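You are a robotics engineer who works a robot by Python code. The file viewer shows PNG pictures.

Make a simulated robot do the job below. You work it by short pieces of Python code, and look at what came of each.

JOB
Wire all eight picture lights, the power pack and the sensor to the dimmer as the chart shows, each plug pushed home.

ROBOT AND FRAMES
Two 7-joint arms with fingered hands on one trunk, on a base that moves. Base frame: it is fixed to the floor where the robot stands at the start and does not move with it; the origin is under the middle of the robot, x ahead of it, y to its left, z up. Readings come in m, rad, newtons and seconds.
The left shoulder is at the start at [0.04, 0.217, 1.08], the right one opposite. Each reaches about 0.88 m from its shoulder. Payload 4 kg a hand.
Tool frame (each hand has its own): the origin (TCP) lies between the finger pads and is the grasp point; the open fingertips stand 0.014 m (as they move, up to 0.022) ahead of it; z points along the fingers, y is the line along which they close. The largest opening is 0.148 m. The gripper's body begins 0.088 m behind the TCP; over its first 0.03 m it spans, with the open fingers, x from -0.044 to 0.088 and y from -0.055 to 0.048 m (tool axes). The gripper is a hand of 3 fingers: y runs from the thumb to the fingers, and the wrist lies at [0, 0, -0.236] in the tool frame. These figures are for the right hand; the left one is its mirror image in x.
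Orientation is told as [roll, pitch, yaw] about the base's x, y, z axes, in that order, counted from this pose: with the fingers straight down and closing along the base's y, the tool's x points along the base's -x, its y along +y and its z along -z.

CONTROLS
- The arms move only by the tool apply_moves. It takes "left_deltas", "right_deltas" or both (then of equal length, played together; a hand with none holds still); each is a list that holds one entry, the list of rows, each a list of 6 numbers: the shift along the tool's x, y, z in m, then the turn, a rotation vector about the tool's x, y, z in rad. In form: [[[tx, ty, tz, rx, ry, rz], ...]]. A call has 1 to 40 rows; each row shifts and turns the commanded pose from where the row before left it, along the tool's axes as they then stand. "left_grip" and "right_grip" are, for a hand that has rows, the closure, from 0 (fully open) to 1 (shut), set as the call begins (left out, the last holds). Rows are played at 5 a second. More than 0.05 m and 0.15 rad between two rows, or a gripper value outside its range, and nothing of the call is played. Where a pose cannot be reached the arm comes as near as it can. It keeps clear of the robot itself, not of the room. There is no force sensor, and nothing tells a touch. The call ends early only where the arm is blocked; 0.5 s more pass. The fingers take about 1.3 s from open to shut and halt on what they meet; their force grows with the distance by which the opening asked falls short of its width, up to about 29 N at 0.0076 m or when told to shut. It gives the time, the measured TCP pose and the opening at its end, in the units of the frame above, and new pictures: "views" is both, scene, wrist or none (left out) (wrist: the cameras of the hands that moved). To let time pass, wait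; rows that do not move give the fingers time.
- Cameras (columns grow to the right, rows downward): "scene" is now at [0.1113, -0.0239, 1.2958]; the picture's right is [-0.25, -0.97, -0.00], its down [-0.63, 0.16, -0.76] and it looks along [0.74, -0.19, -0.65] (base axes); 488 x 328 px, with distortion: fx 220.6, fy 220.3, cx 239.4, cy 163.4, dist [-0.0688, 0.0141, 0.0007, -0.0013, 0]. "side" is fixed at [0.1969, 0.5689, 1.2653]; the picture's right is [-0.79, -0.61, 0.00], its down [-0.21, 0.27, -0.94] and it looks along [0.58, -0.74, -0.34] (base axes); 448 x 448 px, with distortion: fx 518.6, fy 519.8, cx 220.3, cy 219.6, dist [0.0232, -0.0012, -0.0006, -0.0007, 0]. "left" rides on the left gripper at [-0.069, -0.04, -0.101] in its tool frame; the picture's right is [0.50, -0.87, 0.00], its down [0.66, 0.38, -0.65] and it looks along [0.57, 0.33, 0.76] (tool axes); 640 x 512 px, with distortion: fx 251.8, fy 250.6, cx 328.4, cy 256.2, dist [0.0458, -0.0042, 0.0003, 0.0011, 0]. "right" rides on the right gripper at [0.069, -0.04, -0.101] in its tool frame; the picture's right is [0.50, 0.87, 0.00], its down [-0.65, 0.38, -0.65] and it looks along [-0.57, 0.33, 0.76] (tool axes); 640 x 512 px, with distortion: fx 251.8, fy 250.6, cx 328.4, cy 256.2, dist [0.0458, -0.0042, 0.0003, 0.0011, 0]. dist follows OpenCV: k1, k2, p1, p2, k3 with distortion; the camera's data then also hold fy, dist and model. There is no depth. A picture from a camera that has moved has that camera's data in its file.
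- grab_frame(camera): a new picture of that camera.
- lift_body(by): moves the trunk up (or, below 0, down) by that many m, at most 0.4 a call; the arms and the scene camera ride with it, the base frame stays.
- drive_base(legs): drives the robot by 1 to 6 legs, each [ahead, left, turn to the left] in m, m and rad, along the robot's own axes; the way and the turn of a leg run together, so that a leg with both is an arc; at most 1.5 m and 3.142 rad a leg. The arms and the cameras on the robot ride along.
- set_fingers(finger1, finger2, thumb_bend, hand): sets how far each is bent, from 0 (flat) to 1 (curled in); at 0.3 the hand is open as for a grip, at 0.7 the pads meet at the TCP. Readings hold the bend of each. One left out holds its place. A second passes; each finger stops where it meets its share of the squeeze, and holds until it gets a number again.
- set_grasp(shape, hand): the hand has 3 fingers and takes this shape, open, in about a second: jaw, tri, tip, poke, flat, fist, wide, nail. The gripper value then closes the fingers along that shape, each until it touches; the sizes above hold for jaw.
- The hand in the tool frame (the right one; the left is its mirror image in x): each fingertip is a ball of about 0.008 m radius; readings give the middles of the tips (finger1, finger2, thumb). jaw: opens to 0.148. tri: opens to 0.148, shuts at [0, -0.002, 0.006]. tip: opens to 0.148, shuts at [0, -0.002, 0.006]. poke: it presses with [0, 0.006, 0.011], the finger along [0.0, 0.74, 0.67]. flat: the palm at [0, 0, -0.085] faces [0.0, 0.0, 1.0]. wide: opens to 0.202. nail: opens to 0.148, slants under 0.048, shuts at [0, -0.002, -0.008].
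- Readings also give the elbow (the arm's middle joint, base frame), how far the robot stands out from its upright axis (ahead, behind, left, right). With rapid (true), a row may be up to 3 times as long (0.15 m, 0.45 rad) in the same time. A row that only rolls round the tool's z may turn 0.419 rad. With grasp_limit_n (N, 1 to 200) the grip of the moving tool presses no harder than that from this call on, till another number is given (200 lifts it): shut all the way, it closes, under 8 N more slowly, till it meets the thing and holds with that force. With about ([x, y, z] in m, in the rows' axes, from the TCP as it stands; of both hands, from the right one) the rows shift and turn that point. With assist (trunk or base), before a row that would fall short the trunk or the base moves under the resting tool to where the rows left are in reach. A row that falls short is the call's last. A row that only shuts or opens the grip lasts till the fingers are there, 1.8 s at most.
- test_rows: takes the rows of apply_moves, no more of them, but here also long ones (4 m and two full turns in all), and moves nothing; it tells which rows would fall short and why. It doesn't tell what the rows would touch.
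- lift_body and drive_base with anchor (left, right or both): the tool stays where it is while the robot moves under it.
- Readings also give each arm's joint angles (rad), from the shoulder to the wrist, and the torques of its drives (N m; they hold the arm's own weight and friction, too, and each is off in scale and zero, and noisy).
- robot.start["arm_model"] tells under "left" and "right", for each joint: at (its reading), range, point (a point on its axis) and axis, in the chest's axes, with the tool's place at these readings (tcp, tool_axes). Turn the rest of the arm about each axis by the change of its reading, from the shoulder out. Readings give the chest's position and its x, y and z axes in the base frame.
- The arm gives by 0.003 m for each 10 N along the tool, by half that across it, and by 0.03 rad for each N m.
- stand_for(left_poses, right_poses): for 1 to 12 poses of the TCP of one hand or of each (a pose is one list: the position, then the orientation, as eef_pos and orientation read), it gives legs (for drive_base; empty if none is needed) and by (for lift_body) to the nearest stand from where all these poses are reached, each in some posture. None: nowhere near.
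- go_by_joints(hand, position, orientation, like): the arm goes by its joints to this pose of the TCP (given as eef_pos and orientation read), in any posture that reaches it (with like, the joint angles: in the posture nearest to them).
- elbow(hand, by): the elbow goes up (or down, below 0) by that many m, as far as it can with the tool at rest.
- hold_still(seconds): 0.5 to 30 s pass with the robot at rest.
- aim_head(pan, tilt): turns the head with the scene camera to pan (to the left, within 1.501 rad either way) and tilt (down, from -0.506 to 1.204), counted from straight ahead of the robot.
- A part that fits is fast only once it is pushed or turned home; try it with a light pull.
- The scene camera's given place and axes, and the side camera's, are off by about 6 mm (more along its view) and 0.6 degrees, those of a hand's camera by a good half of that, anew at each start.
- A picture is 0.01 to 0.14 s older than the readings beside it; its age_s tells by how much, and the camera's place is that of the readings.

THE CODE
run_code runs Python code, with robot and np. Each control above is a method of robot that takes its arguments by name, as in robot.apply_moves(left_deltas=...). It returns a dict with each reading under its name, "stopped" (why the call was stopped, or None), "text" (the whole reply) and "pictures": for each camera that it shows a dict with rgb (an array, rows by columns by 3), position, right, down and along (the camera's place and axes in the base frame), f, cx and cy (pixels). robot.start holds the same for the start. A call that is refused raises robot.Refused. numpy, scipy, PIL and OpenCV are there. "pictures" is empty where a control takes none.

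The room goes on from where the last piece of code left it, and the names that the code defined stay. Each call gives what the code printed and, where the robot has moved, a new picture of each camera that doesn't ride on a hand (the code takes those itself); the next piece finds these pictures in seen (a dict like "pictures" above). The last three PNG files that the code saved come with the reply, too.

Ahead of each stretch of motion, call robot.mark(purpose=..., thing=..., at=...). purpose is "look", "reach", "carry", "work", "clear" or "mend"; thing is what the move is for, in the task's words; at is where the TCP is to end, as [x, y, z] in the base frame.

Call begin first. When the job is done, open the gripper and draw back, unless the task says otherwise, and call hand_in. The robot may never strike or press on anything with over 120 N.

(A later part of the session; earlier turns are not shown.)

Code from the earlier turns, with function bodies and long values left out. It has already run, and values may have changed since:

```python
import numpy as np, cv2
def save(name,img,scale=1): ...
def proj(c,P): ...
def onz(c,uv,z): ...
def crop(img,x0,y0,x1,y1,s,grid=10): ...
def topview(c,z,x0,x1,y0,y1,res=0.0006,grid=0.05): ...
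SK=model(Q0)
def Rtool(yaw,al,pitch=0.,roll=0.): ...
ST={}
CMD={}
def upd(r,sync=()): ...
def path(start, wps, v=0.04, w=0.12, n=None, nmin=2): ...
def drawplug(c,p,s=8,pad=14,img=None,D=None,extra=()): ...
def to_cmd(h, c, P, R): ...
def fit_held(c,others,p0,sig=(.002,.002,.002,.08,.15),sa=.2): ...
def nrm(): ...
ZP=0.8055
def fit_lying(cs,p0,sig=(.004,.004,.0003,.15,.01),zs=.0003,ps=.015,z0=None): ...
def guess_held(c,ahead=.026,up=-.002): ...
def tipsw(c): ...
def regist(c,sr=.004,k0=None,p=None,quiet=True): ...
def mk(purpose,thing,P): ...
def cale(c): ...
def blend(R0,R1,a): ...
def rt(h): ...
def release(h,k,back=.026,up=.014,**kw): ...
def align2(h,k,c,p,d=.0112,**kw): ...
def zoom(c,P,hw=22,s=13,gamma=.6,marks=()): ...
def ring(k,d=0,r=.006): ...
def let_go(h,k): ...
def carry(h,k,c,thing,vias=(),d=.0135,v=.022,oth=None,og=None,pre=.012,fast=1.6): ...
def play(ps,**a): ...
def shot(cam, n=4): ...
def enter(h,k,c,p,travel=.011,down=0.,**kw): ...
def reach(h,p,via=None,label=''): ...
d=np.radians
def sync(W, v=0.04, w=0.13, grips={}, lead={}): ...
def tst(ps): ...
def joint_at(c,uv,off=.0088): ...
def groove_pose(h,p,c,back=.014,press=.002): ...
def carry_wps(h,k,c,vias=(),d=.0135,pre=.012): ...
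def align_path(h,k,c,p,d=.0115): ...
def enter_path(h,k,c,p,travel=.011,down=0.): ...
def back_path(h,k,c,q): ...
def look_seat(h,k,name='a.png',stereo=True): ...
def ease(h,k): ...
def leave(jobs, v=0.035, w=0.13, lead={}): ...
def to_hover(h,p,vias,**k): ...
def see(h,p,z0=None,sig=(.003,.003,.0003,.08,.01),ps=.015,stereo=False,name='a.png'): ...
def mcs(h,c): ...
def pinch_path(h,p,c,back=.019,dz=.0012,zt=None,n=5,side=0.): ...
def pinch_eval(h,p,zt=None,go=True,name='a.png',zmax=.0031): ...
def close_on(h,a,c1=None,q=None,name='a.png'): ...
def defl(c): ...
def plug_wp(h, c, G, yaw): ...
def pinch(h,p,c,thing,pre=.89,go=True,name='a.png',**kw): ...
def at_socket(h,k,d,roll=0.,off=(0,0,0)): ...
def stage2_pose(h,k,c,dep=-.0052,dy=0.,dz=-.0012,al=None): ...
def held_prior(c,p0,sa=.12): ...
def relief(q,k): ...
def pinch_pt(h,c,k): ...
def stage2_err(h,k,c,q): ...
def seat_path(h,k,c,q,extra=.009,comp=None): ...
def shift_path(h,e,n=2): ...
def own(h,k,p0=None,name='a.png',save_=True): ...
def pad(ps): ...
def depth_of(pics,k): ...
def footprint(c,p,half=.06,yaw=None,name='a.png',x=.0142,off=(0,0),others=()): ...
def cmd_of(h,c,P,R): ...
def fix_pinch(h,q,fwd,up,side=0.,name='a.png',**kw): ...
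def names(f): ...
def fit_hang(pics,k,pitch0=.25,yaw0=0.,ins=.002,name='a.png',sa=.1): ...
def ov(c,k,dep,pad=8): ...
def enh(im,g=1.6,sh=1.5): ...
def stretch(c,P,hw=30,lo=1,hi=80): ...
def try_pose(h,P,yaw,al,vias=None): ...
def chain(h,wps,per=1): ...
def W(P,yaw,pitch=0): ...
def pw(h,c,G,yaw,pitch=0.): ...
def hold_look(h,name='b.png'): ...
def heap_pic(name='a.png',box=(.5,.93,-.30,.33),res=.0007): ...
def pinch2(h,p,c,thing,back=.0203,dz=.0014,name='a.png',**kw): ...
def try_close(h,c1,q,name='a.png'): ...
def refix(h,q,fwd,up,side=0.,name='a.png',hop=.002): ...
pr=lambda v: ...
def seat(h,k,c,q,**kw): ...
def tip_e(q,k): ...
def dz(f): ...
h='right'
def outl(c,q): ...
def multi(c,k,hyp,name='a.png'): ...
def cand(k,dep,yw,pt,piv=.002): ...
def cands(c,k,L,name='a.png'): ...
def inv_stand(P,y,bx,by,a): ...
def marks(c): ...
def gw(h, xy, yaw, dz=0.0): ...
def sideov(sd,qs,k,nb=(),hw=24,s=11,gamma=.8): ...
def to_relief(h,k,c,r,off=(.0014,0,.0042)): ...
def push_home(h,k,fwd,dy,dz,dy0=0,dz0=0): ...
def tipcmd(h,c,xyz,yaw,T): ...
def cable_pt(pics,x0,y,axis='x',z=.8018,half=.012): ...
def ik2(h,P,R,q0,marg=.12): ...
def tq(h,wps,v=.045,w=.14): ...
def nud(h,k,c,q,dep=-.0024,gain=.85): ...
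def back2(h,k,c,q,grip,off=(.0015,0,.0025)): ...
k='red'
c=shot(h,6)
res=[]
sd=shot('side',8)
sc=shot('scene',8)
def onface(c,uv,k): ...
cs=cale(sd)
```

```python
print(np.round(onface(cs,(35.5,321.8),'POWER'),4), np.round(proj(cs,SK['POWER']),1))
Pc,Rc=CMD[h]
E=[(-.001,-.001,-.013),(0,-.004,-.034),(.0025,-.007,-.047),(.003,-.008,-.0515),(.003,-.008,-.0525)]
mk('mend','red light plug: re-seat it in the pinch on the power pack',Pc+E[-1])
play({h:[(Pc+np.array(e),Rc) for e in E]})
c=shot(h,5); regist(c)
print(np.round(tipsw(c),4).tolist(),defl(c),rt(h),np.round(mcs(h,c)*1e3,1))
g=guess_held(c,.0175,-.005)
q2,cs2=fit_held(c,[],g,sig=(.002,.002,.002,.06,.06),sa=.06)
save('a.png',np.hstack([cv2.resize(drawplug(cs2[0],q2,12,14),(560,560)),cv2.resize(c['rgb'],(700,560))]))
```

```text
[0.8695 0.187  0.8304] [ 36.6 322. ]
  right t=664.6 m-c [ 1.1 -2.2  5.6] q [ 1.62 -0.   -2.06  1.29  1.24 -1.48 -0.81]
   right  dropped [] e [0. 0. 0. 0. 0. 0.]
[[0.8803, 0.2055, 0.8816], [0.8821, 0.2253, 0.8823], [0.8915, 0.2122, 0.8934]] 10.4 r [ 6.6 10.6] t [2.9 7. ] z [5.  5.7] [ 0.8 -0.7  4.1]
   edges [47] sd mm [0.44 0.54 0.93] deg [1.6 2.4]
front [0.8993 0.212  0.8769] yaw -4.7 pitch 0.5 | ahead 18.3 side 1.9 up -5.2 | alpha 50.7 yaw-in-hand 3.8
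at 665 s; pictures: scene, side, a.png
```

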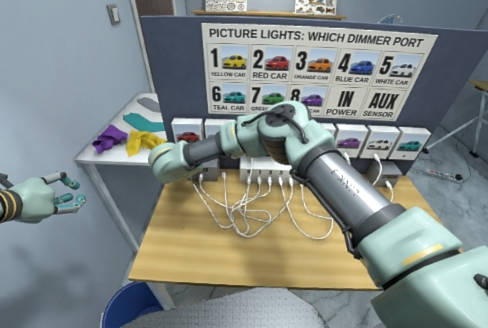

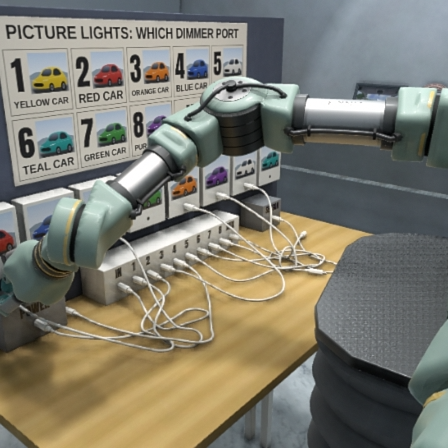

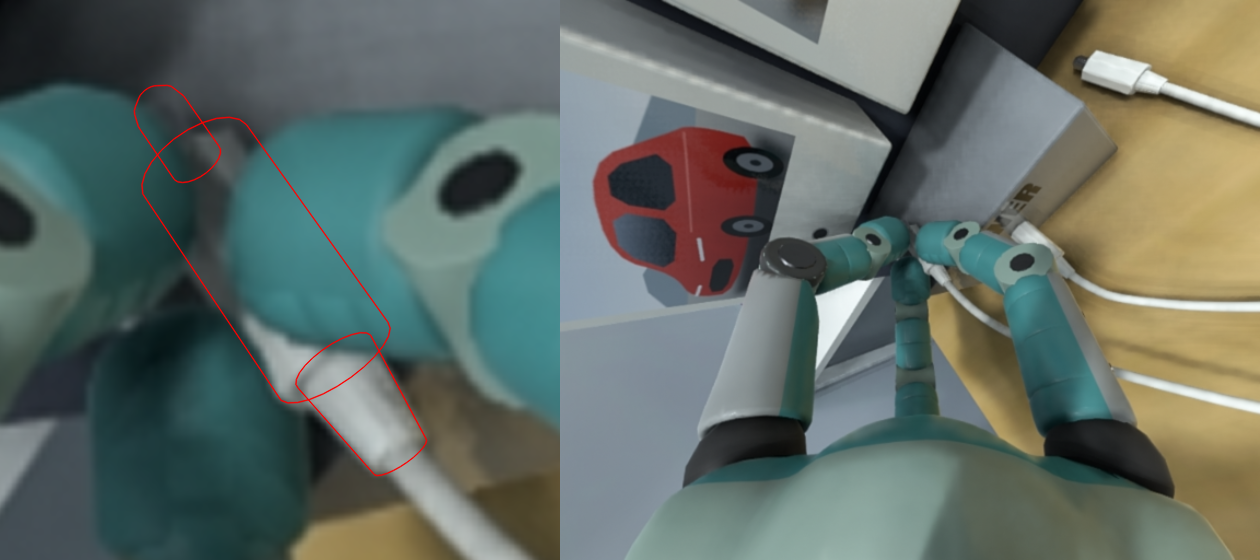

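```python
upd(robot.set_fingers(finger1=.672,finger2=.672,hand=h))
c=shot(h,5); regist(c)
print(np.round(tipsw(c),4).tolist(),defl(c),rt(h),np.round(mcs(h,c)*1e3,1))
g=guess_held(c,.018,-.002)
q2,cs2=fit_held(c,[],g,sig=(.002,.002,.002,.06,.06),sa=.06)
save('a.png',np.hstack([cv2.resize(drawplug(cs2[0],q2,12,14),(560,560)),cv2.resize(zoom(c,q2[:3]-.015*nrm(),44,7),(560,560))]))
```

```text
right  dropped [] e [0. 0. 0. 0. 0. 0.]
[[0.8824, 0.2016, 0.8779], [0.8866, 0.2272, 0.88], [0.8931, 0.2099, 0.8913]] 11.6 r [ 8.4 13.4] t [ 2.9 10.5] z [6.4 8. ] [ 2.4 -3.   1.8]
   edges [56] sd mm [0.6  0.37 0.64] deg [1.1 1.5]
front [0.9029 0.2095 0.874 ] yaw -7.3 pitch -1.1 | ahead 19.0 side 2.5 up -4.5 | alpha 52.6 yaw-in-hand 6.4
at 669 s; pictures: scene, side, a.png
```

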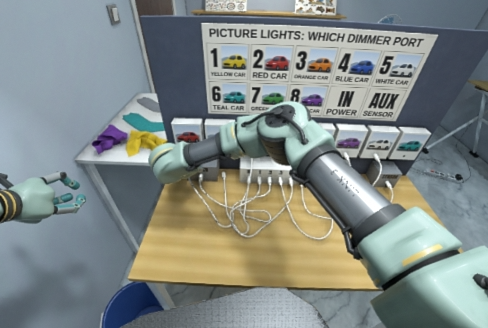

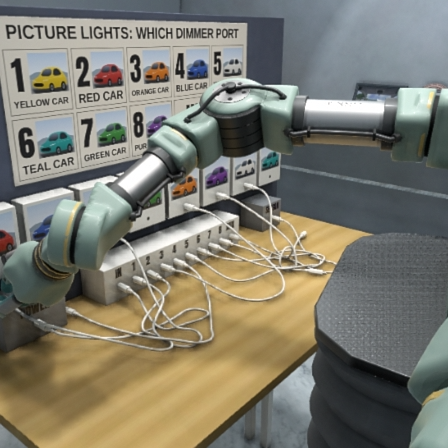

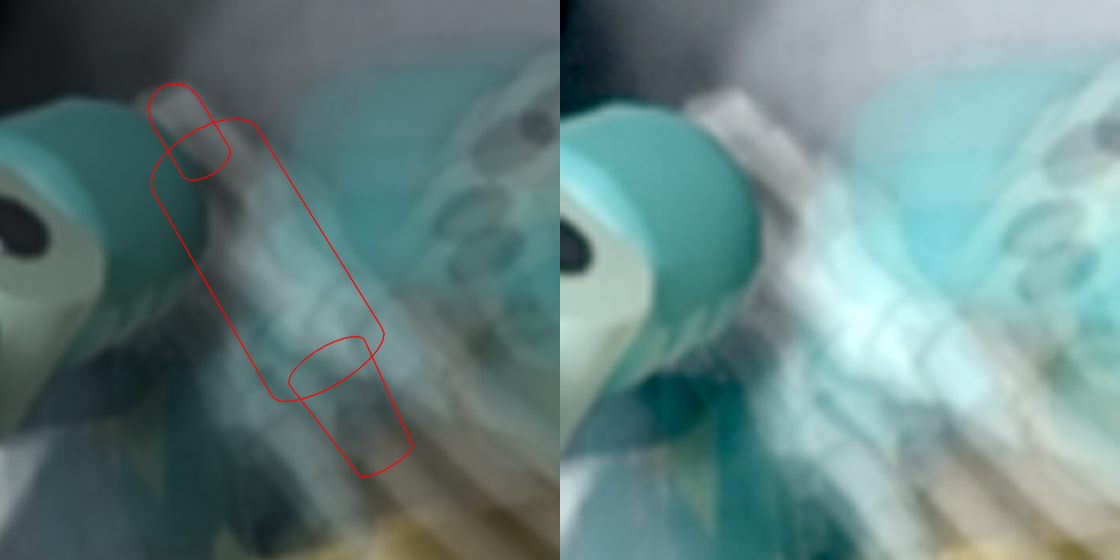

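```python
c=shot(h,3); regist(c)
print(np.round(tipsw(c),4).tolist(),defl(c),rt(h),np.round(mcs(h,c)*1e3,1), ST[h+'_bend'], c.get('tips'))
save('a.png',np.hstack([cv2.resize(c['rgb'],(800,640)),cv2.resize(zoom(c,np.array([.885,.212,.876]),50,7,gamma=.7),(640,640))]))
sd=shot('side',4); save('b.png',crop(sd['rgb'],0,250,140,360,9))
```

```text
right  dropped [] e [0. 0. 0. 0. 0. 0.]
[[0.8805, 0.2029, 0.8764], [0.8847, 0.2285, 0.8786], [0.8913, 0.2112, 0.8898]] -7.4 r [ 8.4 13.4] t [ 2.9 10.5] z [6.4 8. ] [ 0.6 -1.7  0.4] [0.7, 0.67, 0.66] [[ 0.0087  0.0017  0.0064]
 [-0.0169 -0.0024  0.008 ]
 [ 0.0003 -0.0154  0.0063]]
at 671 s; pictures: a.png, b.png
```

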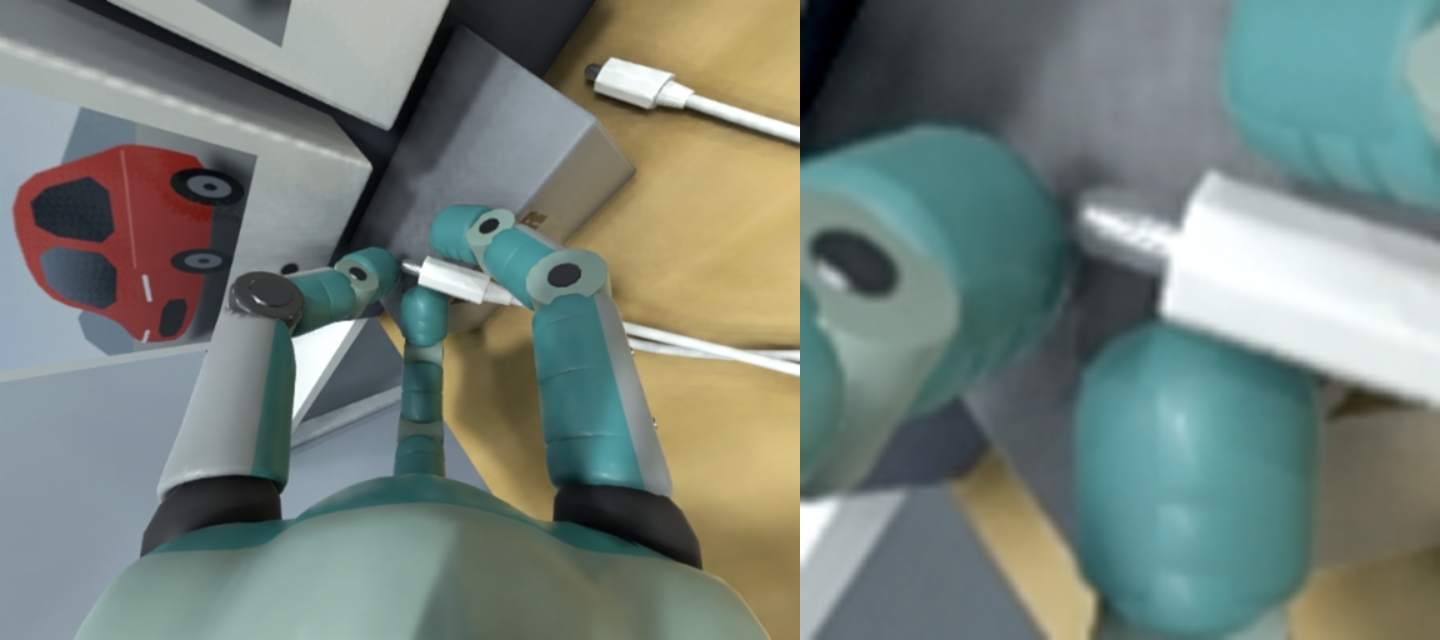

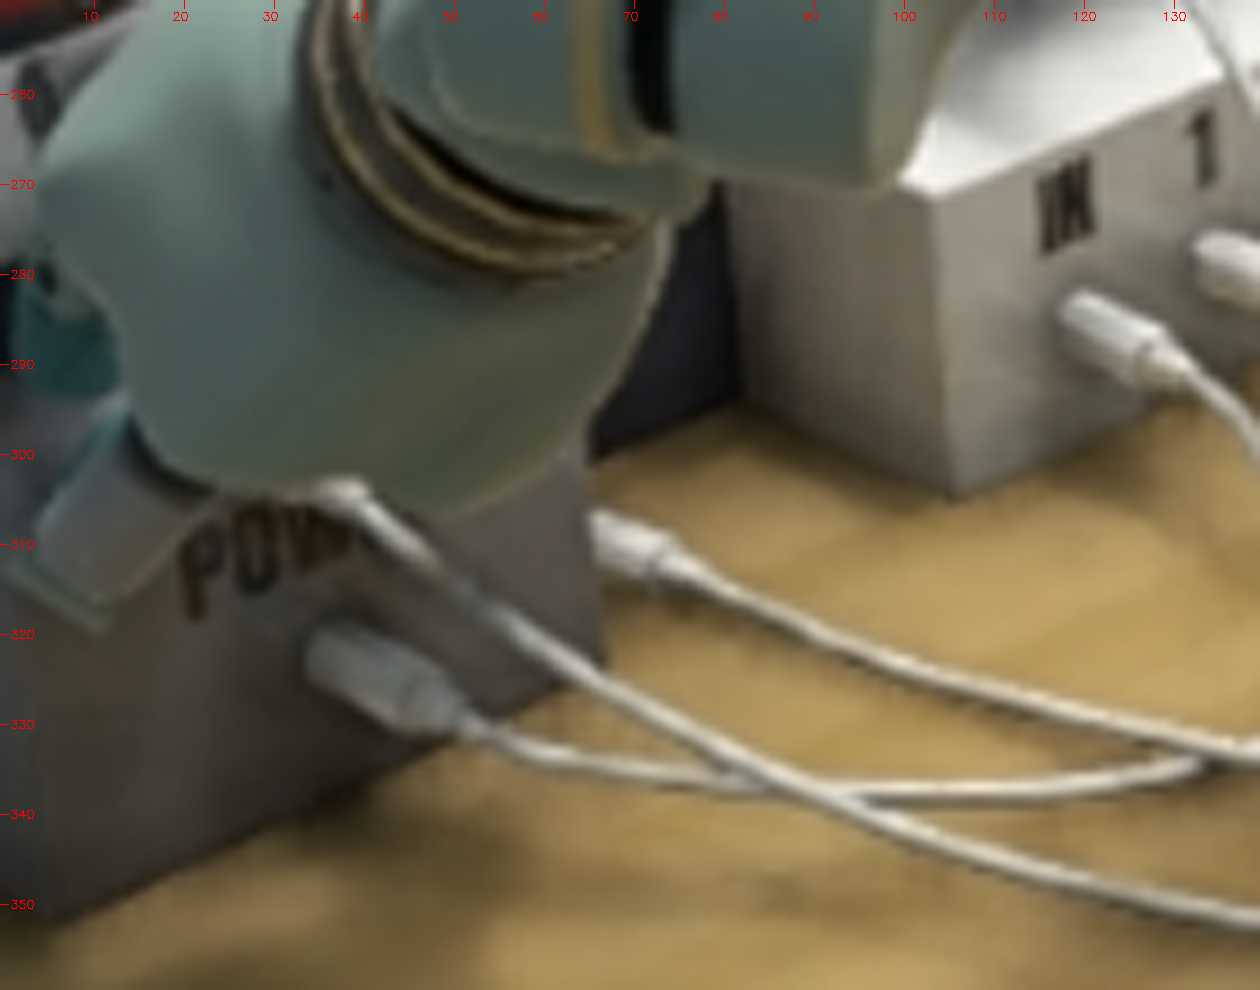

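```python
r=robot.grab_frame(camera='right'); print(r.keys()); print(r['text'][:1500])
dz('shot'); dz('fit_held'); dz('held_prior'); dz('toolof')
save('a.png',crop(c['rgb'],270,140,500,310,6))
```

```text
dict_keys(['stopped', 'text', 'taken', 'pictures'])
taken
shot (cam, n=4) cam cam BUILD_TUPLE <code object <lambda> at 0x7f0a29848c30, file "code130", line 22> MAKE_FUNCTION closure =>g, g; CALL BUILD_LIST =>ps; range 12 CALL GET_ITER to L5 =>i; ps append|self g CALL CALL POP_TOP ps -2 None BINARY_SLICE GET_ITER p SWAP BUILD_LIST SWAP GET_ITER to L3 =>p; cv2 blur|self p 'rgb' BINARY_SUBSCR astype|self np float32 CALL mean|self 2 CALL (3, 3) CALL LIST_APPEND to L2 END_FOR POP_TOP SWAP =>p; UNPACK_SEQUENCE =>a, b; np percentile|self np abs|self a, b - CALL 99.7 CALL NOISE get|self cam 9 CALL bool(<) to L4 to L1 POP_TOP to L6 END_FOR POP_TOP ps -2 None BINARY_SLICE range max 0 n 2 - CALL CALL GET_ITER i SWAP BUILD_LIST SWAP GET_ITER to L8 =>i, g; CALL LIST_APPEND to L7 END_FOR POP_TOP SWAP =>i; + =>ps; dict ps -1 BINARY_SUBSCR CALL =>c; np clip|self np mean|self ps GET_ITER p SWAP BUILD_LIST SWAP GET_ITER to L10 =>p, p; 'rgb' BINARY_SUBSCR astype|self float CALL LIST_APPEND to L9 END_FOR POP_TOP SWAP =>p; 0 CALL 0.5 + 0 255 CALL astype|self np uint8 CALL c 'rgb' =>; cam ('left', 'right') CONTAINS_OP to L11 meas cam CALL c 'tcp' =>; np array|self ST cam '_fingertips' + BINARY_SUBSCR CALL c 'tips' =>; cam c 'cam' =>; ST get|self 'time_s' CALL c 't' =>; c RETURN_VALUE SWAP POP_TOP SWAP =>p; RERAISE SWAP POP_TOP SWAP =>i; RERAISE SWAP POP_TOP SWAP =>p; RERAISE
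fit_held (c, others, p0, sig=(0.002, 0.002, 0.002, 0.08, 0.15), sa=0.2) held_prior c, p0 sa CALL =>pr, c; BUILD_LIST list others CALL + GET_ITER x SWAP BUILD_LIST SWAP GET_ITER to L2 =>x; cale x CALL LIST_APPEND to L1 END_FOR POP_TOP =>cs; =>x; search cs, p0 sig, pr CALL =>q; fit_edge cs, q pr (1.5, 1.2, 1.2) ('rngs',) CALL_KW =>q; print pp q CALL '|' rel c, q CALL CALL POP_TOP q, cs BUILD_TUPLE RETURN_VALUE SWAP POP_TOP SWAP =>x; RERAISE
held_prior (c, p0, sa=0.12) p0 sa G R s0 pinch_of c CALL UNPACK_SEQUENCE =>G; =>R; c 'cam' BINARY_SUBSCR =>h; 0.5 SIDE h BINARY_SUBSCR * 0.5 TX h BINARY_SUBSCR c 'tips' BINARY_SUBSCR None 2 BUILD_SLICE 0 BUILD_TUPLE BINARY_SUBSCR mean|self CALL - * + =>s0; G R p0 s0 sa BUILD_TUPLE <code object pr at 0x7f0a297e5c30, file "<string>", line 5> MAKE_FUNCTION closure =>pr; pr RETURN_VALUE
toolof (c, use_e=True) mount c 'cam' BINARY_SUBSCR CALL UNPACK_SEQUENCE =>t, Rm; use_e TO_BOOL to L1 'e' c CONTAINS_OP to L1 adjc c, c 'e' BINARY_SUBSCR CALL to L2 c =>cc; camR cc CALL Rm T @ =>R, cc; 'position' BINARY_SUBSCR R, t @ - R BUILD_TUPLE RETURN_VALUE
at 671 s; pictures: a.png
```

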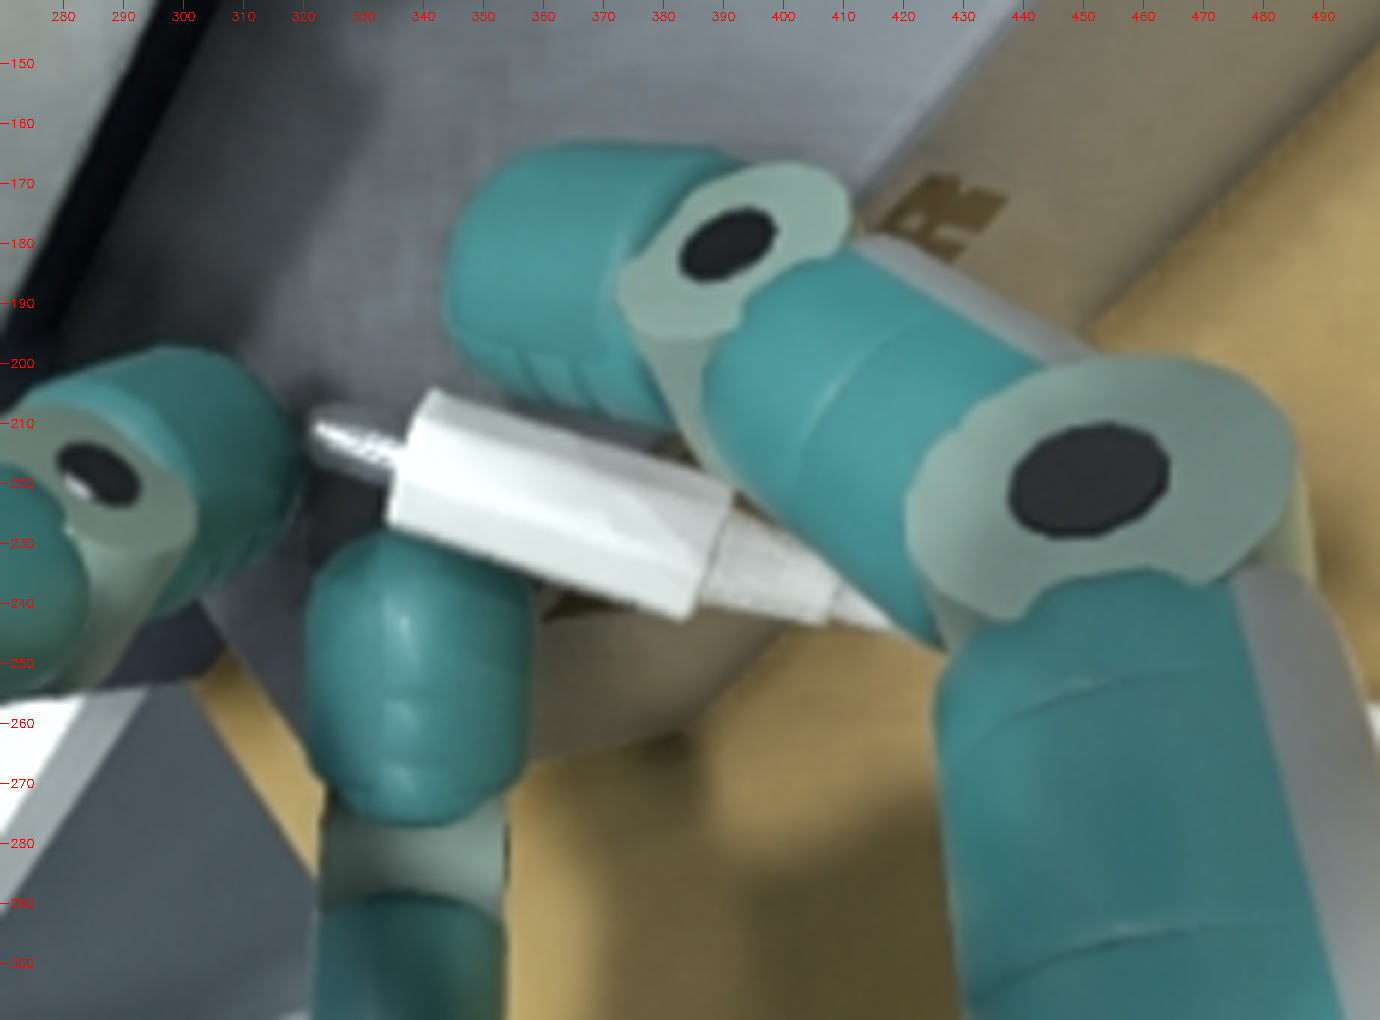

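```python
cc=cale(c)
for z in (.874,.877,.882):
    A=onz(cc,(337.5,215.5),z); Bk=onz(cc,(388,231),z); print(z,np.round(A,4),np.round(Bk,4),np.round(np.linalg.norm(A-Bk),4),np.degrees(np.arctan2(*(A-Bk)[1::-1])))
A=onz(cc,(337.5,215.5),.877)
p0=np.r_[A,d(25),0.1]
q2,cs2=fit_lying([c],p0,sig=(.002,.002,.002,.12,.15),zs=.004,ps=.3,z0=.877)
save('a.png',np.hstack([cv2.resize(drawplug(cs2[0],q2,12,14),(560,560)),cv2.resize(drawplug(cale(sd),q2,14,20),(560,560))]))
```

```text
0.874 [0.8862 0.2037 0.874 ] [0.858  0.1883 0.874 ] 0.0321 28.6029720842234
0.877 [0.8842 0.202  0.877 ] [0.8568 0.1871 0.877 ] 0.0312 28.60297208422334
0.882 [0.881  0.1992 0.882 ] [0.855 0.185 0.882] 0.0297 28.602972084223325
   edges [104] sd mm [0.5  0.4  0.83] deg [0.5 2.2]
front [0.8816 0.2    0.8797] yaw 23.1 pitch 23.7
at 671 s; pictures: a.png
```

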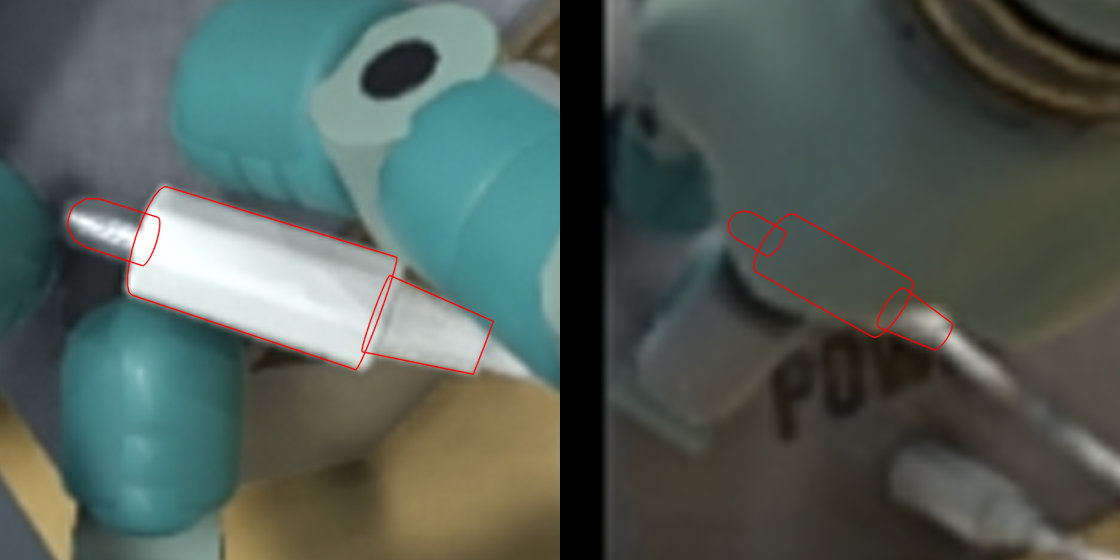

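```python
print(np.round(onz(cc,(340,246),.877),4),np.round(onz(cc,(363,185),.877),4))
upd(robot.set_fingers(finger1=.635,finger2=.635,thumb_bend=.64,hand=h))
c=shot(h,4); regist(c)
print(np.round(tipsw(c),4).tolist(),rt(h),np.round(mcs(h,c)*1e3,1), ST[h+'_bend'],ST['time_s'])
sd=shot('side',4)
q3,cs2=fit_lying([c],q2,sig=(.002,.002,.002,.1,.1),zs=.004,ps=.5,z0=.879)
save('a.png',np.hstack([cv2.resize(drawplug(cs2[0],q3,12,14),(560,560)),cv2.resize(c['rgb'],(700,560)),cv2.resize(drawplug(cale(sd),q3,14,20),(560,560))]))
```

```text
[0.8719 0.2128 0.877 ] [0.8819 0.1806 0.877 ]
   right  dropped [] e [0. 0. 0. 0. 0. 0.]
[[0.8797, 0.1865, 0.8819], [0.8739, 0.2208, 0.8833], [0.8942, 0.2117, 0.9006]] r [23.8 12.1] t [ 8.1 -1.9] z [6.7 0.9] [ 1.6 -2.2  8.6] [0.62, 0.7, 0.64] 672.5
   edges [30] sd mm [1.41 2.01 2.75] deg [ 2.1 10.3]
front [0.8844 0.2084 0.8781] yaw 34.8 pitch -2.0
at 673 s; pictures: scene, side, a.png
```

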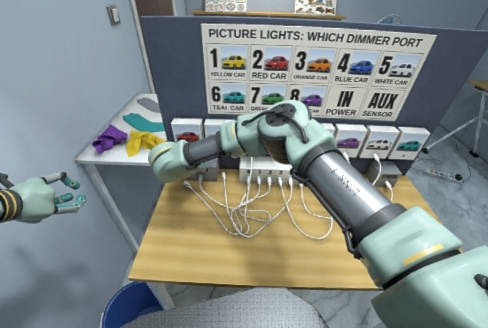

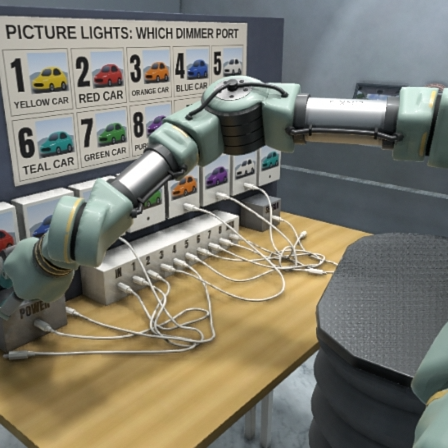

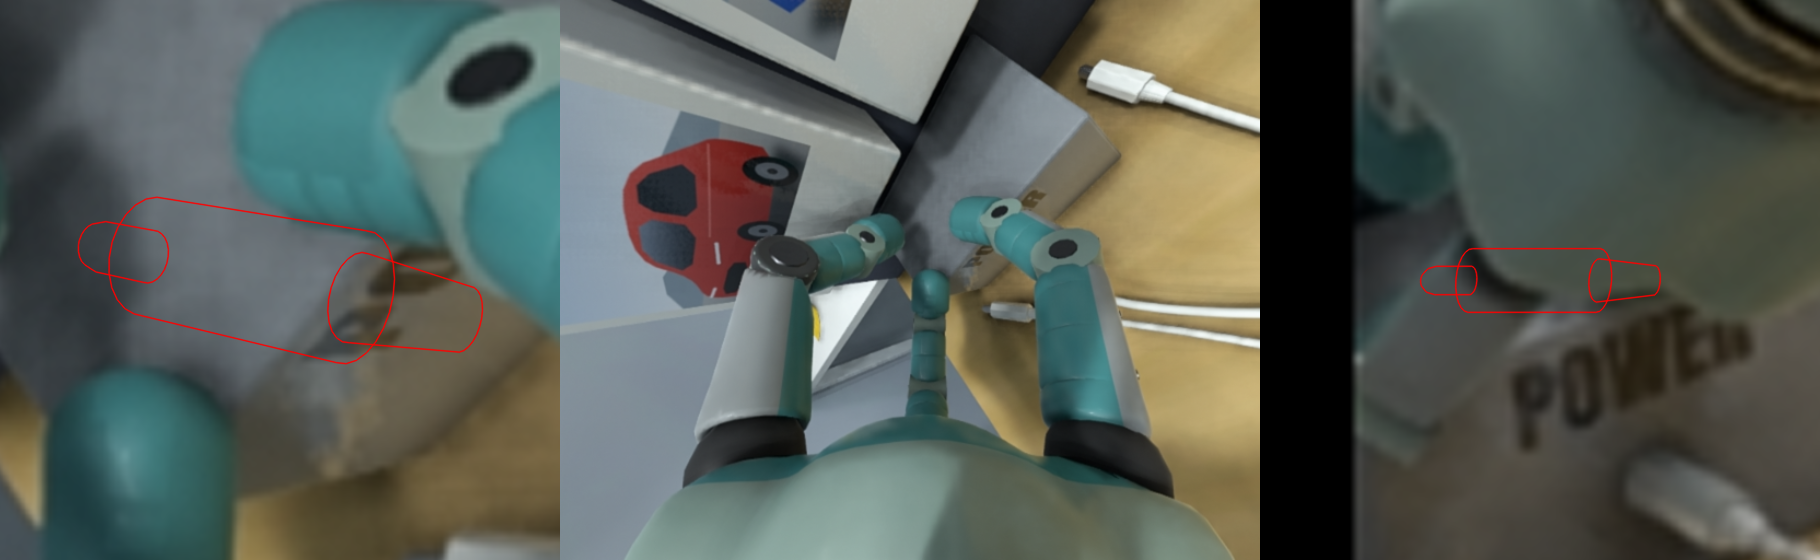

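```python
Pc,Rc=CMD[h]
print(ST['right_shape'])
wps=[(Pc+[-.001,0,.014],Rc),W((.835,.235,.895),20)]
mk('mend','red light plug: lift off the power pack to pick the plug up again',wps[-1][0])
ps=path(CMD[h],wps,.03,.12)
play({h:ps[:2]}); play({h:ps[2:]},right_grip=.876)
c=regist(shot(h,4)); sd=shot('side',5)
A=onz(cale(sd),(7,357),ZP); print(A)
q,cs_=fit_lying([c,sd],np.array([A[0],A[1],ZP,d(45),0]),sig=(.008,.008,.0003,.2,.01))
save('a.png',np.hstack([cv2.resize(drawplug(cs_[0],q,12,20),(560,560)),cv2.resize(c['rgb'],(700,560))]))
save('b.png',crop(sd['rgb'],0,270,230,380,7))
```

```text
fingers
  right t=673.9 m-c [ 0.5 -2.3  1.7] q [ 1.65  0.03 -2.06  1.36  1.21 -1.46 -0.84]
  right t=675.3 m-c [ 1.3 -2.1  1.1] q [ 1.66  0.13 -2.05  1.58  1.03 -1.28 -0.99]
   right red dropped [] e [ 0.9  0.5  0.6 -0.6  0.7  0.3]
[0.8531 0.2488 0.8055]
   edges [0, 63] sd mm [0.72 0.59 0.36] deg [2.  0.9]
front [0.855  0.2443 0.8055] yaw 48.8 pitch -0.0
at 675 s; pictures: scene, side, a.png, b.png
```

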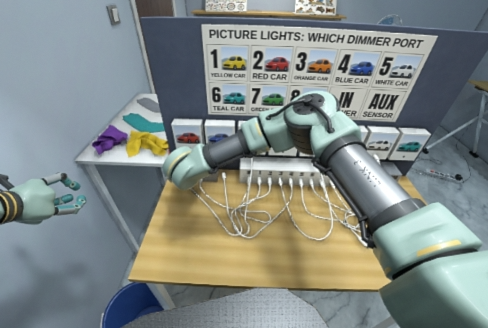

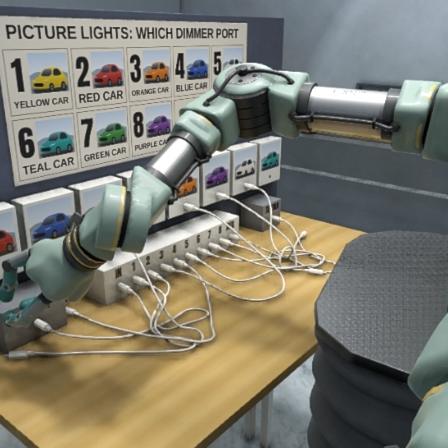

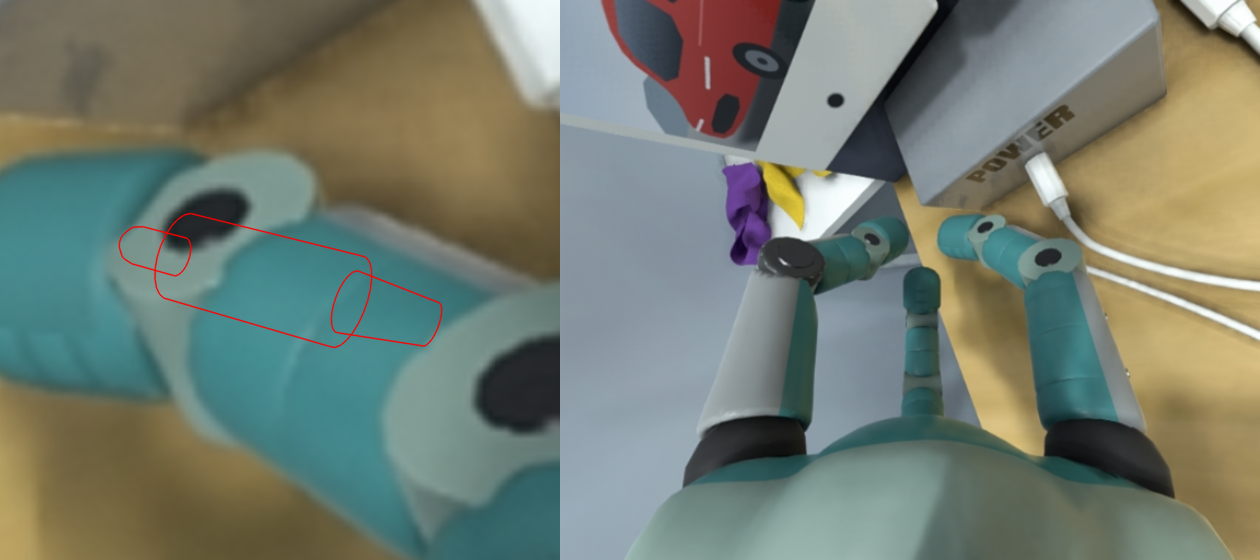

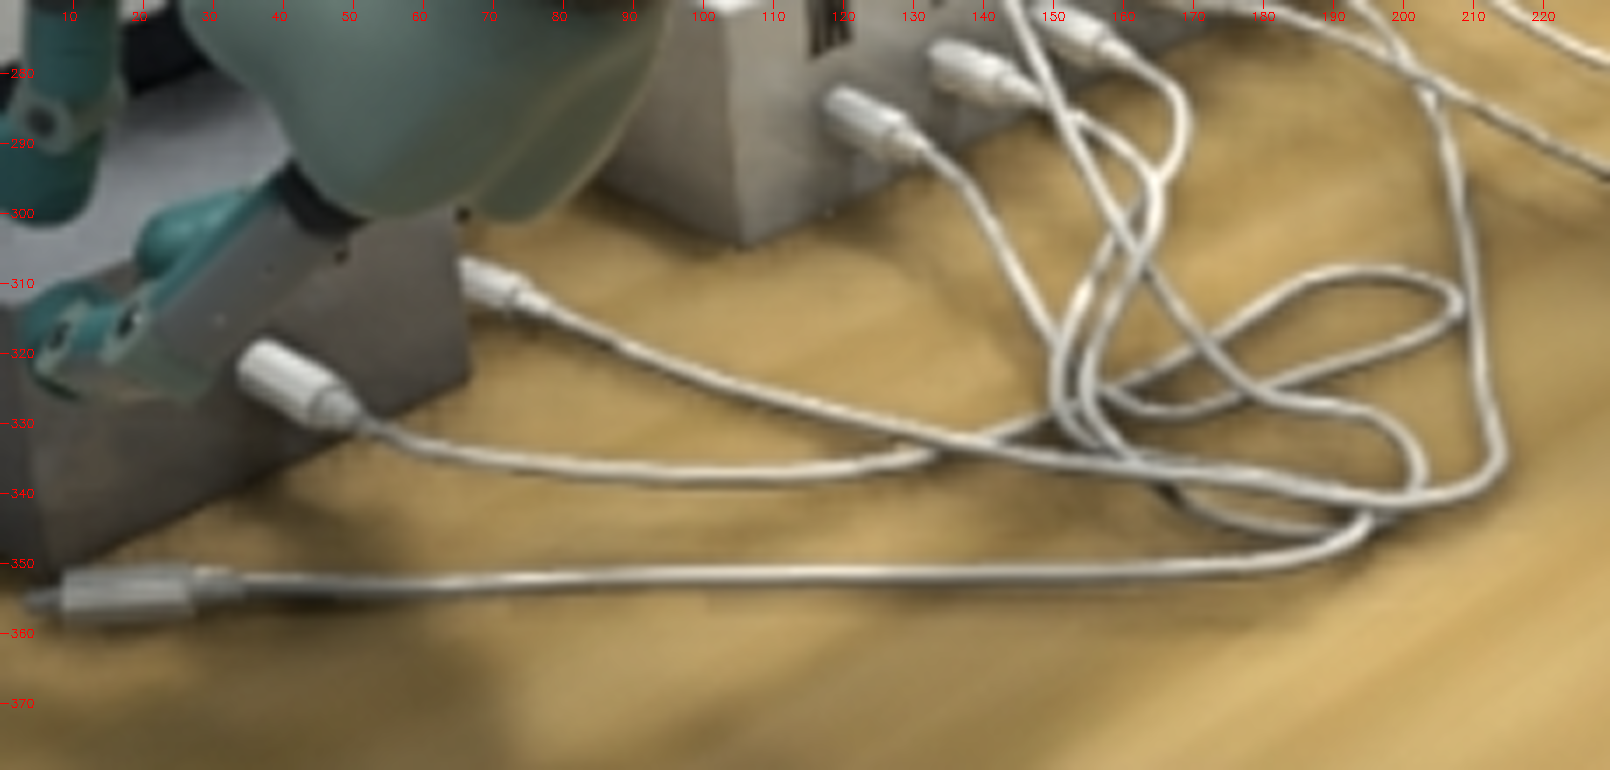

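```python
sc=shot('scene',6); sd=shot('side',6)
box=(0.60,0.90,-0.08,0.32)
save('a.png',np.hstack([topview(cale(x),.8025,*box,res=.00045,grid=.02) for x in (sc,sd)]))
save('b.png',topview(cale(c),.8025,0.68,0.90,0.05,0.32,res=.0003,grid=.02))
for n in ['rel','pinch_of','held_now','set_held','tool_for','at_socket','defl','tip_e','tip_err']:
    print('==',n); dz(n)
```

```text
== rel
rel (c, p) pinch_of c CALL UNPACK_SEQUENCE =>G, R; Rplug p 3 BINARY_SUBSCR p 4 BINARY_SUBSCR CALL None None BUILD_SLICE 0 BUILD_TUPLE BINARY_SUBSCR =>X, p; None 3 BINARY_SLICE G - =>d, d; X @ =>a, d; a, X * - =>e, R; T X @ =>Xt; 'ahead %.1f side %.1f up %.1f | alpha %.1f yaw-in-hand %.1f' a 1000.0 * e, R None None BUILD_SLICE 0 BUILD_TUPLE BINARY_SUBSCR @ 1000.0 * e np cross|self R None None BUILD_SLICE 0 BUILD_TUPLE BINARY_SUBSCR X CALL @ 1000.0 * np degrees|self np arctan2|self Xt 2 BINARY_SUBSCR Xt 1 BINARY_SUBSCR UNARY_NEGATIVE CALL CALL np degrees|self np arcsin|self Xt 0 BINARY_SUBSCR CALL CALL BUILD_TUPLE % RETURN_VALUE
== pinch_of
pinch_of (c) toolof c CALL UNPACK_SEQUENCE =>P, R; P, R c 'tips' BINARY_SUBSCR None 2 BINARY_SLICE mean|self 0 CALL @ + R BUILD_TUPLE RETURN_VALUE
== held_now
held_now (c) toolof c CALL UNPACK_SEQUENCE =>P, R; HELD c 'cam' BINARY_SUBSCR BINARY_SUBSCR UNPACK_SEQUENCE =>t, x; R, x @ =>X; np r_ P, R t @ + np arctan2|self X 1 BINARY_SUBSCR X 0 BINARY_SUBSCR CALL np arcsin|self X 2 BINARY_SUBSCR CALL BUILD_TUPLE BINARY_SUBSCR RETURN_VALUE
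== set_held
set_held (h, c, p) toolof c CALL UNPACK_SEQUENCE =>P, R; R T p None 3 BINARY_SLICE P - @ R T Rplug p 3 BINARY_SUBSCR p 4 BINARY_SUBSCR CALL None None BUILD_SLICE 0 BUILD_TUPLE BINARY_SUBSCR @ BUILD_TUPLE HELD h =>; None
== tool_for
tool_for (h, front, yaw, pitch=0.0, roll=0.0) HELD h BINARY_SUBSCR UNPACK_SEQUENCE =>t, x; np array|self BUILD_LIST (-1.0, 0, 0) LIST_EXTEND CALL =>e2, e2; x, x e2 @ * - =>e2, e2; np linalg norm|self e2 CALL /= =>e2; np stack|self x, e2 np cross|self x, e2 CALL BUILD_LIST 1 CALL =>Ft; Rplug yaw, pitch CALL Rot from_euler|self 'x' roll CALL as_matrix|self CALL @ Ft T @ =>R; np array|self front CALL R, t @ - R BUILD_TUPLE RETURN_VALUE
== at_socket
at_socket (h, k, d, roll=0.0, off=(0, 0, 0)) Q0 3 BINARY_SUBSCR RES h BINARY_SUBSCR + =>yw; SK k BINARY_SUBSCR d PD 'pin' BINARY_SUBSCR - nrm CALL * - off + =>tip; tool_for h, tip PD 'pin' BINARY_SUBSCR Rz yw CALL None None BUILD_SLICE 0 BUILD_TUPLE BINARY_SUBSCR * - yw 0 roll CALL RETURN_VALUE
== defl
defl (c) round float c 'cam' BINARY_SUBSCR 'right' bool(==) to L1 330.0 np mean|self far_u c CALL CALL - CALL 1 CALL RETURN_VALUE np mean|self far_u c CALL CALL 330.8 - CALL 1 CALL RETURN_VALUE
== tip_e
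tip_e (q, k) Rplug q 3 BINARY_SUBSCR q 4 BINARY_SUBSCR CALL None None BUILD_SLICE 0 BUILD_TUPLE BINARY_SUBSCR =>X, q; None 3 BINARY_SLICE PD 'pin' BINARY_SUBSCR X * + SK k BINARY_SUBSCR - B @ RETURN_VALUE
== tip_err
tip_err (p, k) Rplug p 3 BINARY_SUBSCR p 4 BINARY_SUBSCR CALL None None BUILD_SLICE 0 BUILD_TUPLE BINARY_SUBSCR =>X; Rz Q0 3 BINARY_SUBSCR CALL T p None 3 BINARY_SLICE X PD 'pin' BINARY_SUBSCR * + SK k BINARY_SUBSCR - @ RETURN_VALUE
at 675 s; pictures: a.png, b.png
```

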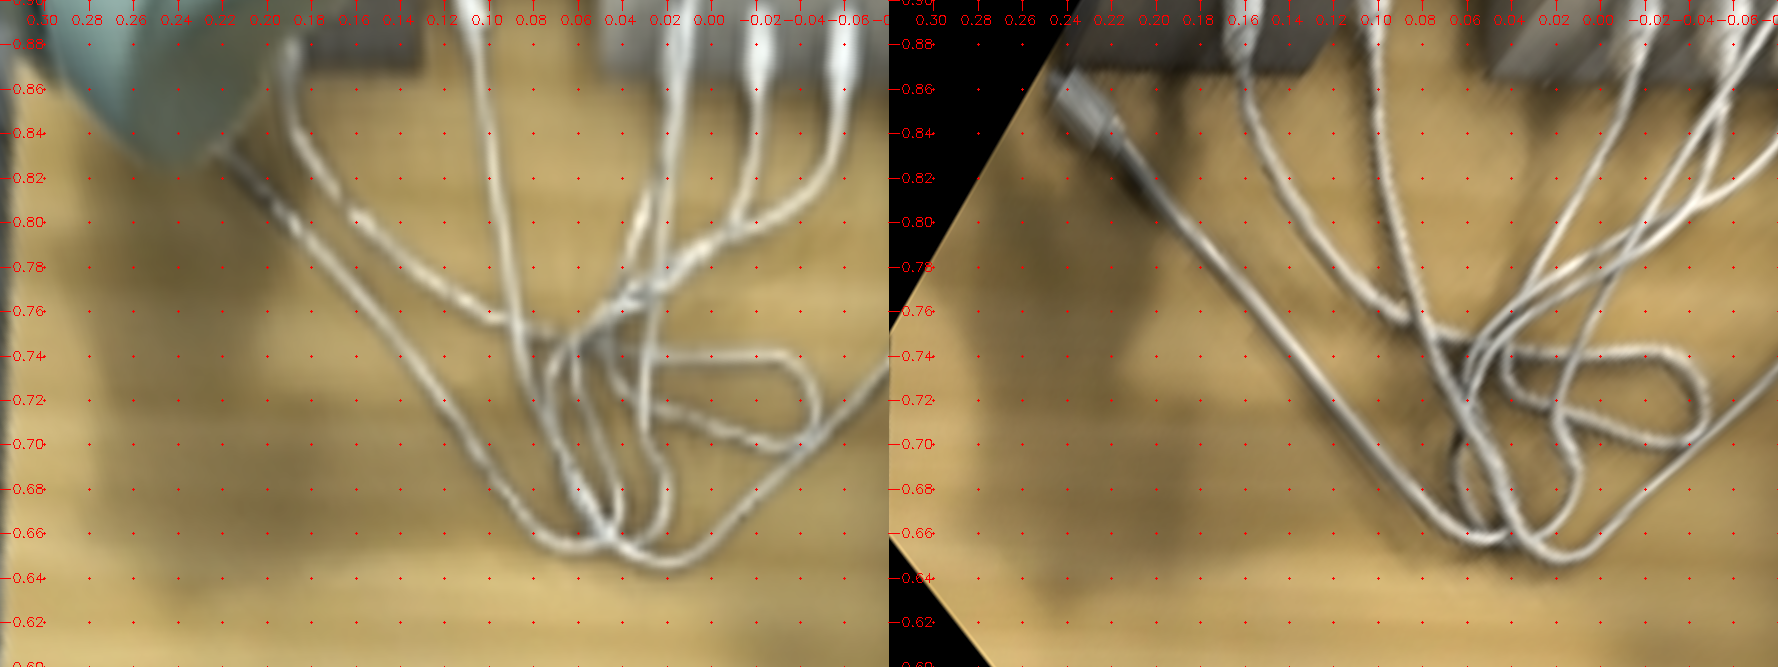

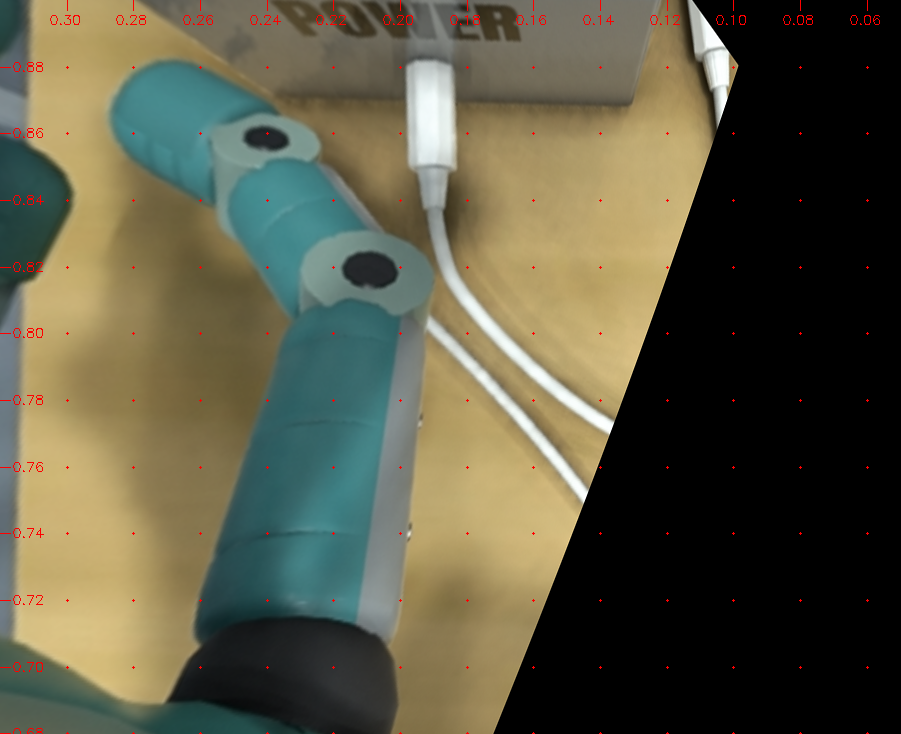

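```python
T=np.array([0,.0021,.0049])
def tipc(h,c,xyz,yaw,al=50):
    R=Rtool(d(yaw),d(al)); return to_cmd(h,c,np.array(xyz)-R@T,R)
print(cable_pt([sc,sd],.785,.17,axis='x'))
A=tipc(h,c,(.785,.171,.8083),47,34)
mk('mend','red light plug: swing it clear of the power pack',A[0])
upd(robot.set_fingers(finger1=.725,finger2=.725,thumb_bend=.63,hand=h))
wps=[(A[0]+[.012,.015,.045],blend(CMD[h][1],A[1],.7)),(A[0]+[0,0,.012],A[1]),A]
ps=path(CMD[h],wps,.035,.12)
if tst({h:ps}):
    play({h:ps})
    c=regist(shot(h,4)); print(np.round(tipsw(c),4).tolist(),rt(h),np.round(mcs(h,c)*1e3,1))
    save('a.png',c['rgb'],1.6)
```

```text
[0.7814 0.7843]
7 rows: every row is in reach
right fingertips at the last pose, as now bent (base frame): [[0.789, 0.167, 0.809], [0.78, 0.175, 0.809], [0.799, 0.186, 0.821]]
  right t=678.3 m-c [ 1.5 -3.   1.1] q [ 1.66  0.33 -2.19  1.69  1.07 -0.75 -1.68]
   right  dropped [] e [0. 0. 0. 0. 0. 0.]
[[0.788, 0.1671, 0.809], [0.7795, 0.1744, 0.8094], [0.7971, 0.1851, 0.8201]] r [5.8 5.7] t [1.3 1.1] z [4.4 3.8] [-0.9 -2.1 -0.7]
at 678 s; pictures: scene, side, a.png
```

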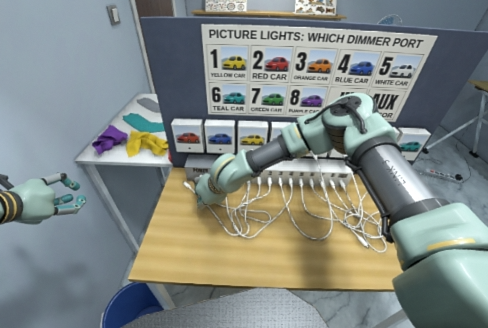

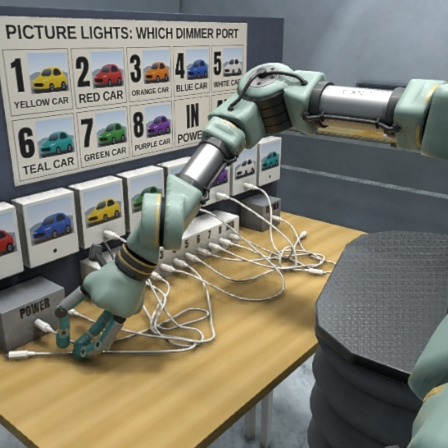

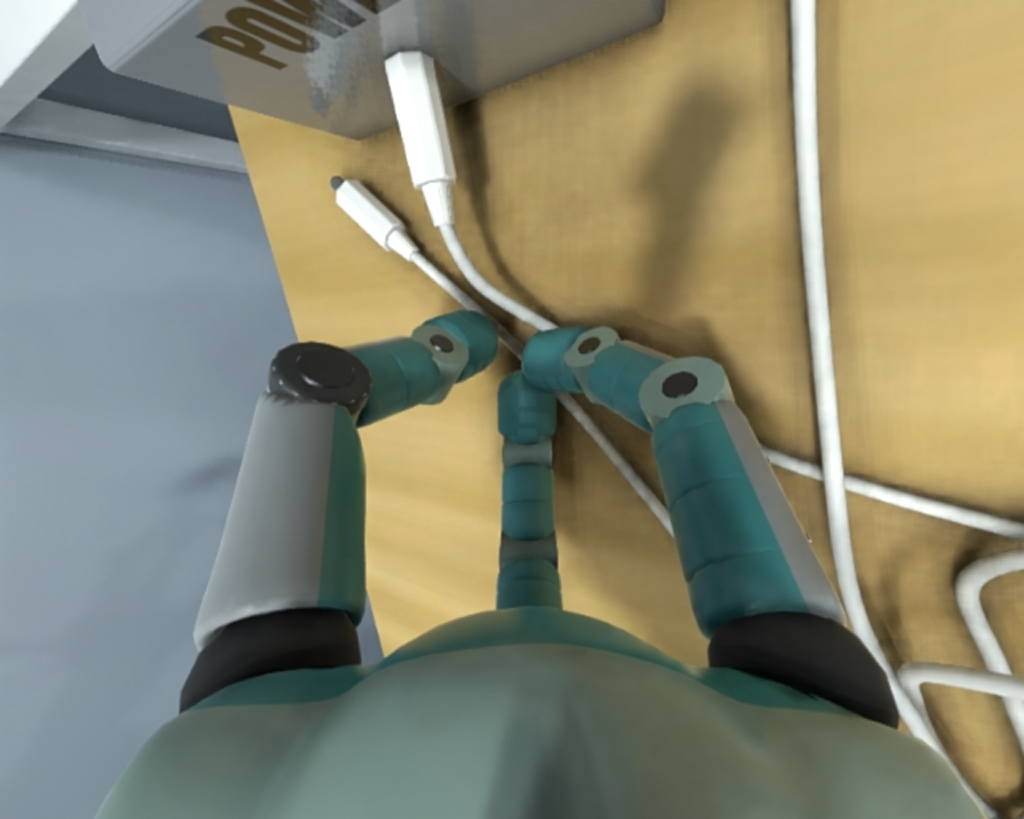

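```python
Pc,Rc=CMD[h]
def tipmove(h,dxyz,yaw,al):
    Pc,Rc=CMD[h]; R=Rtool(d(yaw),d(al)); return (Pc+Rc@T+np.array(dxyz)-R@T,R)
wps=[tipmove(h,(-.001,.001,-.0018),47,34),tipmove(h,(-.032,.027,-.002),56,34)]
play({h:path(CMD[h],wps,.014,.08,n=6)})
c=regist(shot(h,4)); print(np.round(tipsw(c),4).tolist(),rt(h),np.round(mcs(h,c)*1e3,1))
save('a.png',topview(cale(c),ZP,0.68,0.90,0.08,0.32,res=.0003,grid=.02))
```

```text
right t=680.0 m-c [ 2.  -1.   2.8] q [ 1.68  0.29 -2.2   1.71  1.09 -0.68 -1.79]
   right  dropped [] e [0. 0. 0. 0. 0. 0.]
[[0.7559, 0.1959, 0.8084], [0.7468, 0.2028, 0.8075], [0.7633, 0.2153, 0.8197]] r [5.6 6.8] t [0.2 0.9] z [4.3 5.4] [-0.5 -0.7  1.1]
at 681 s; pictures: scene, side, a.png
```

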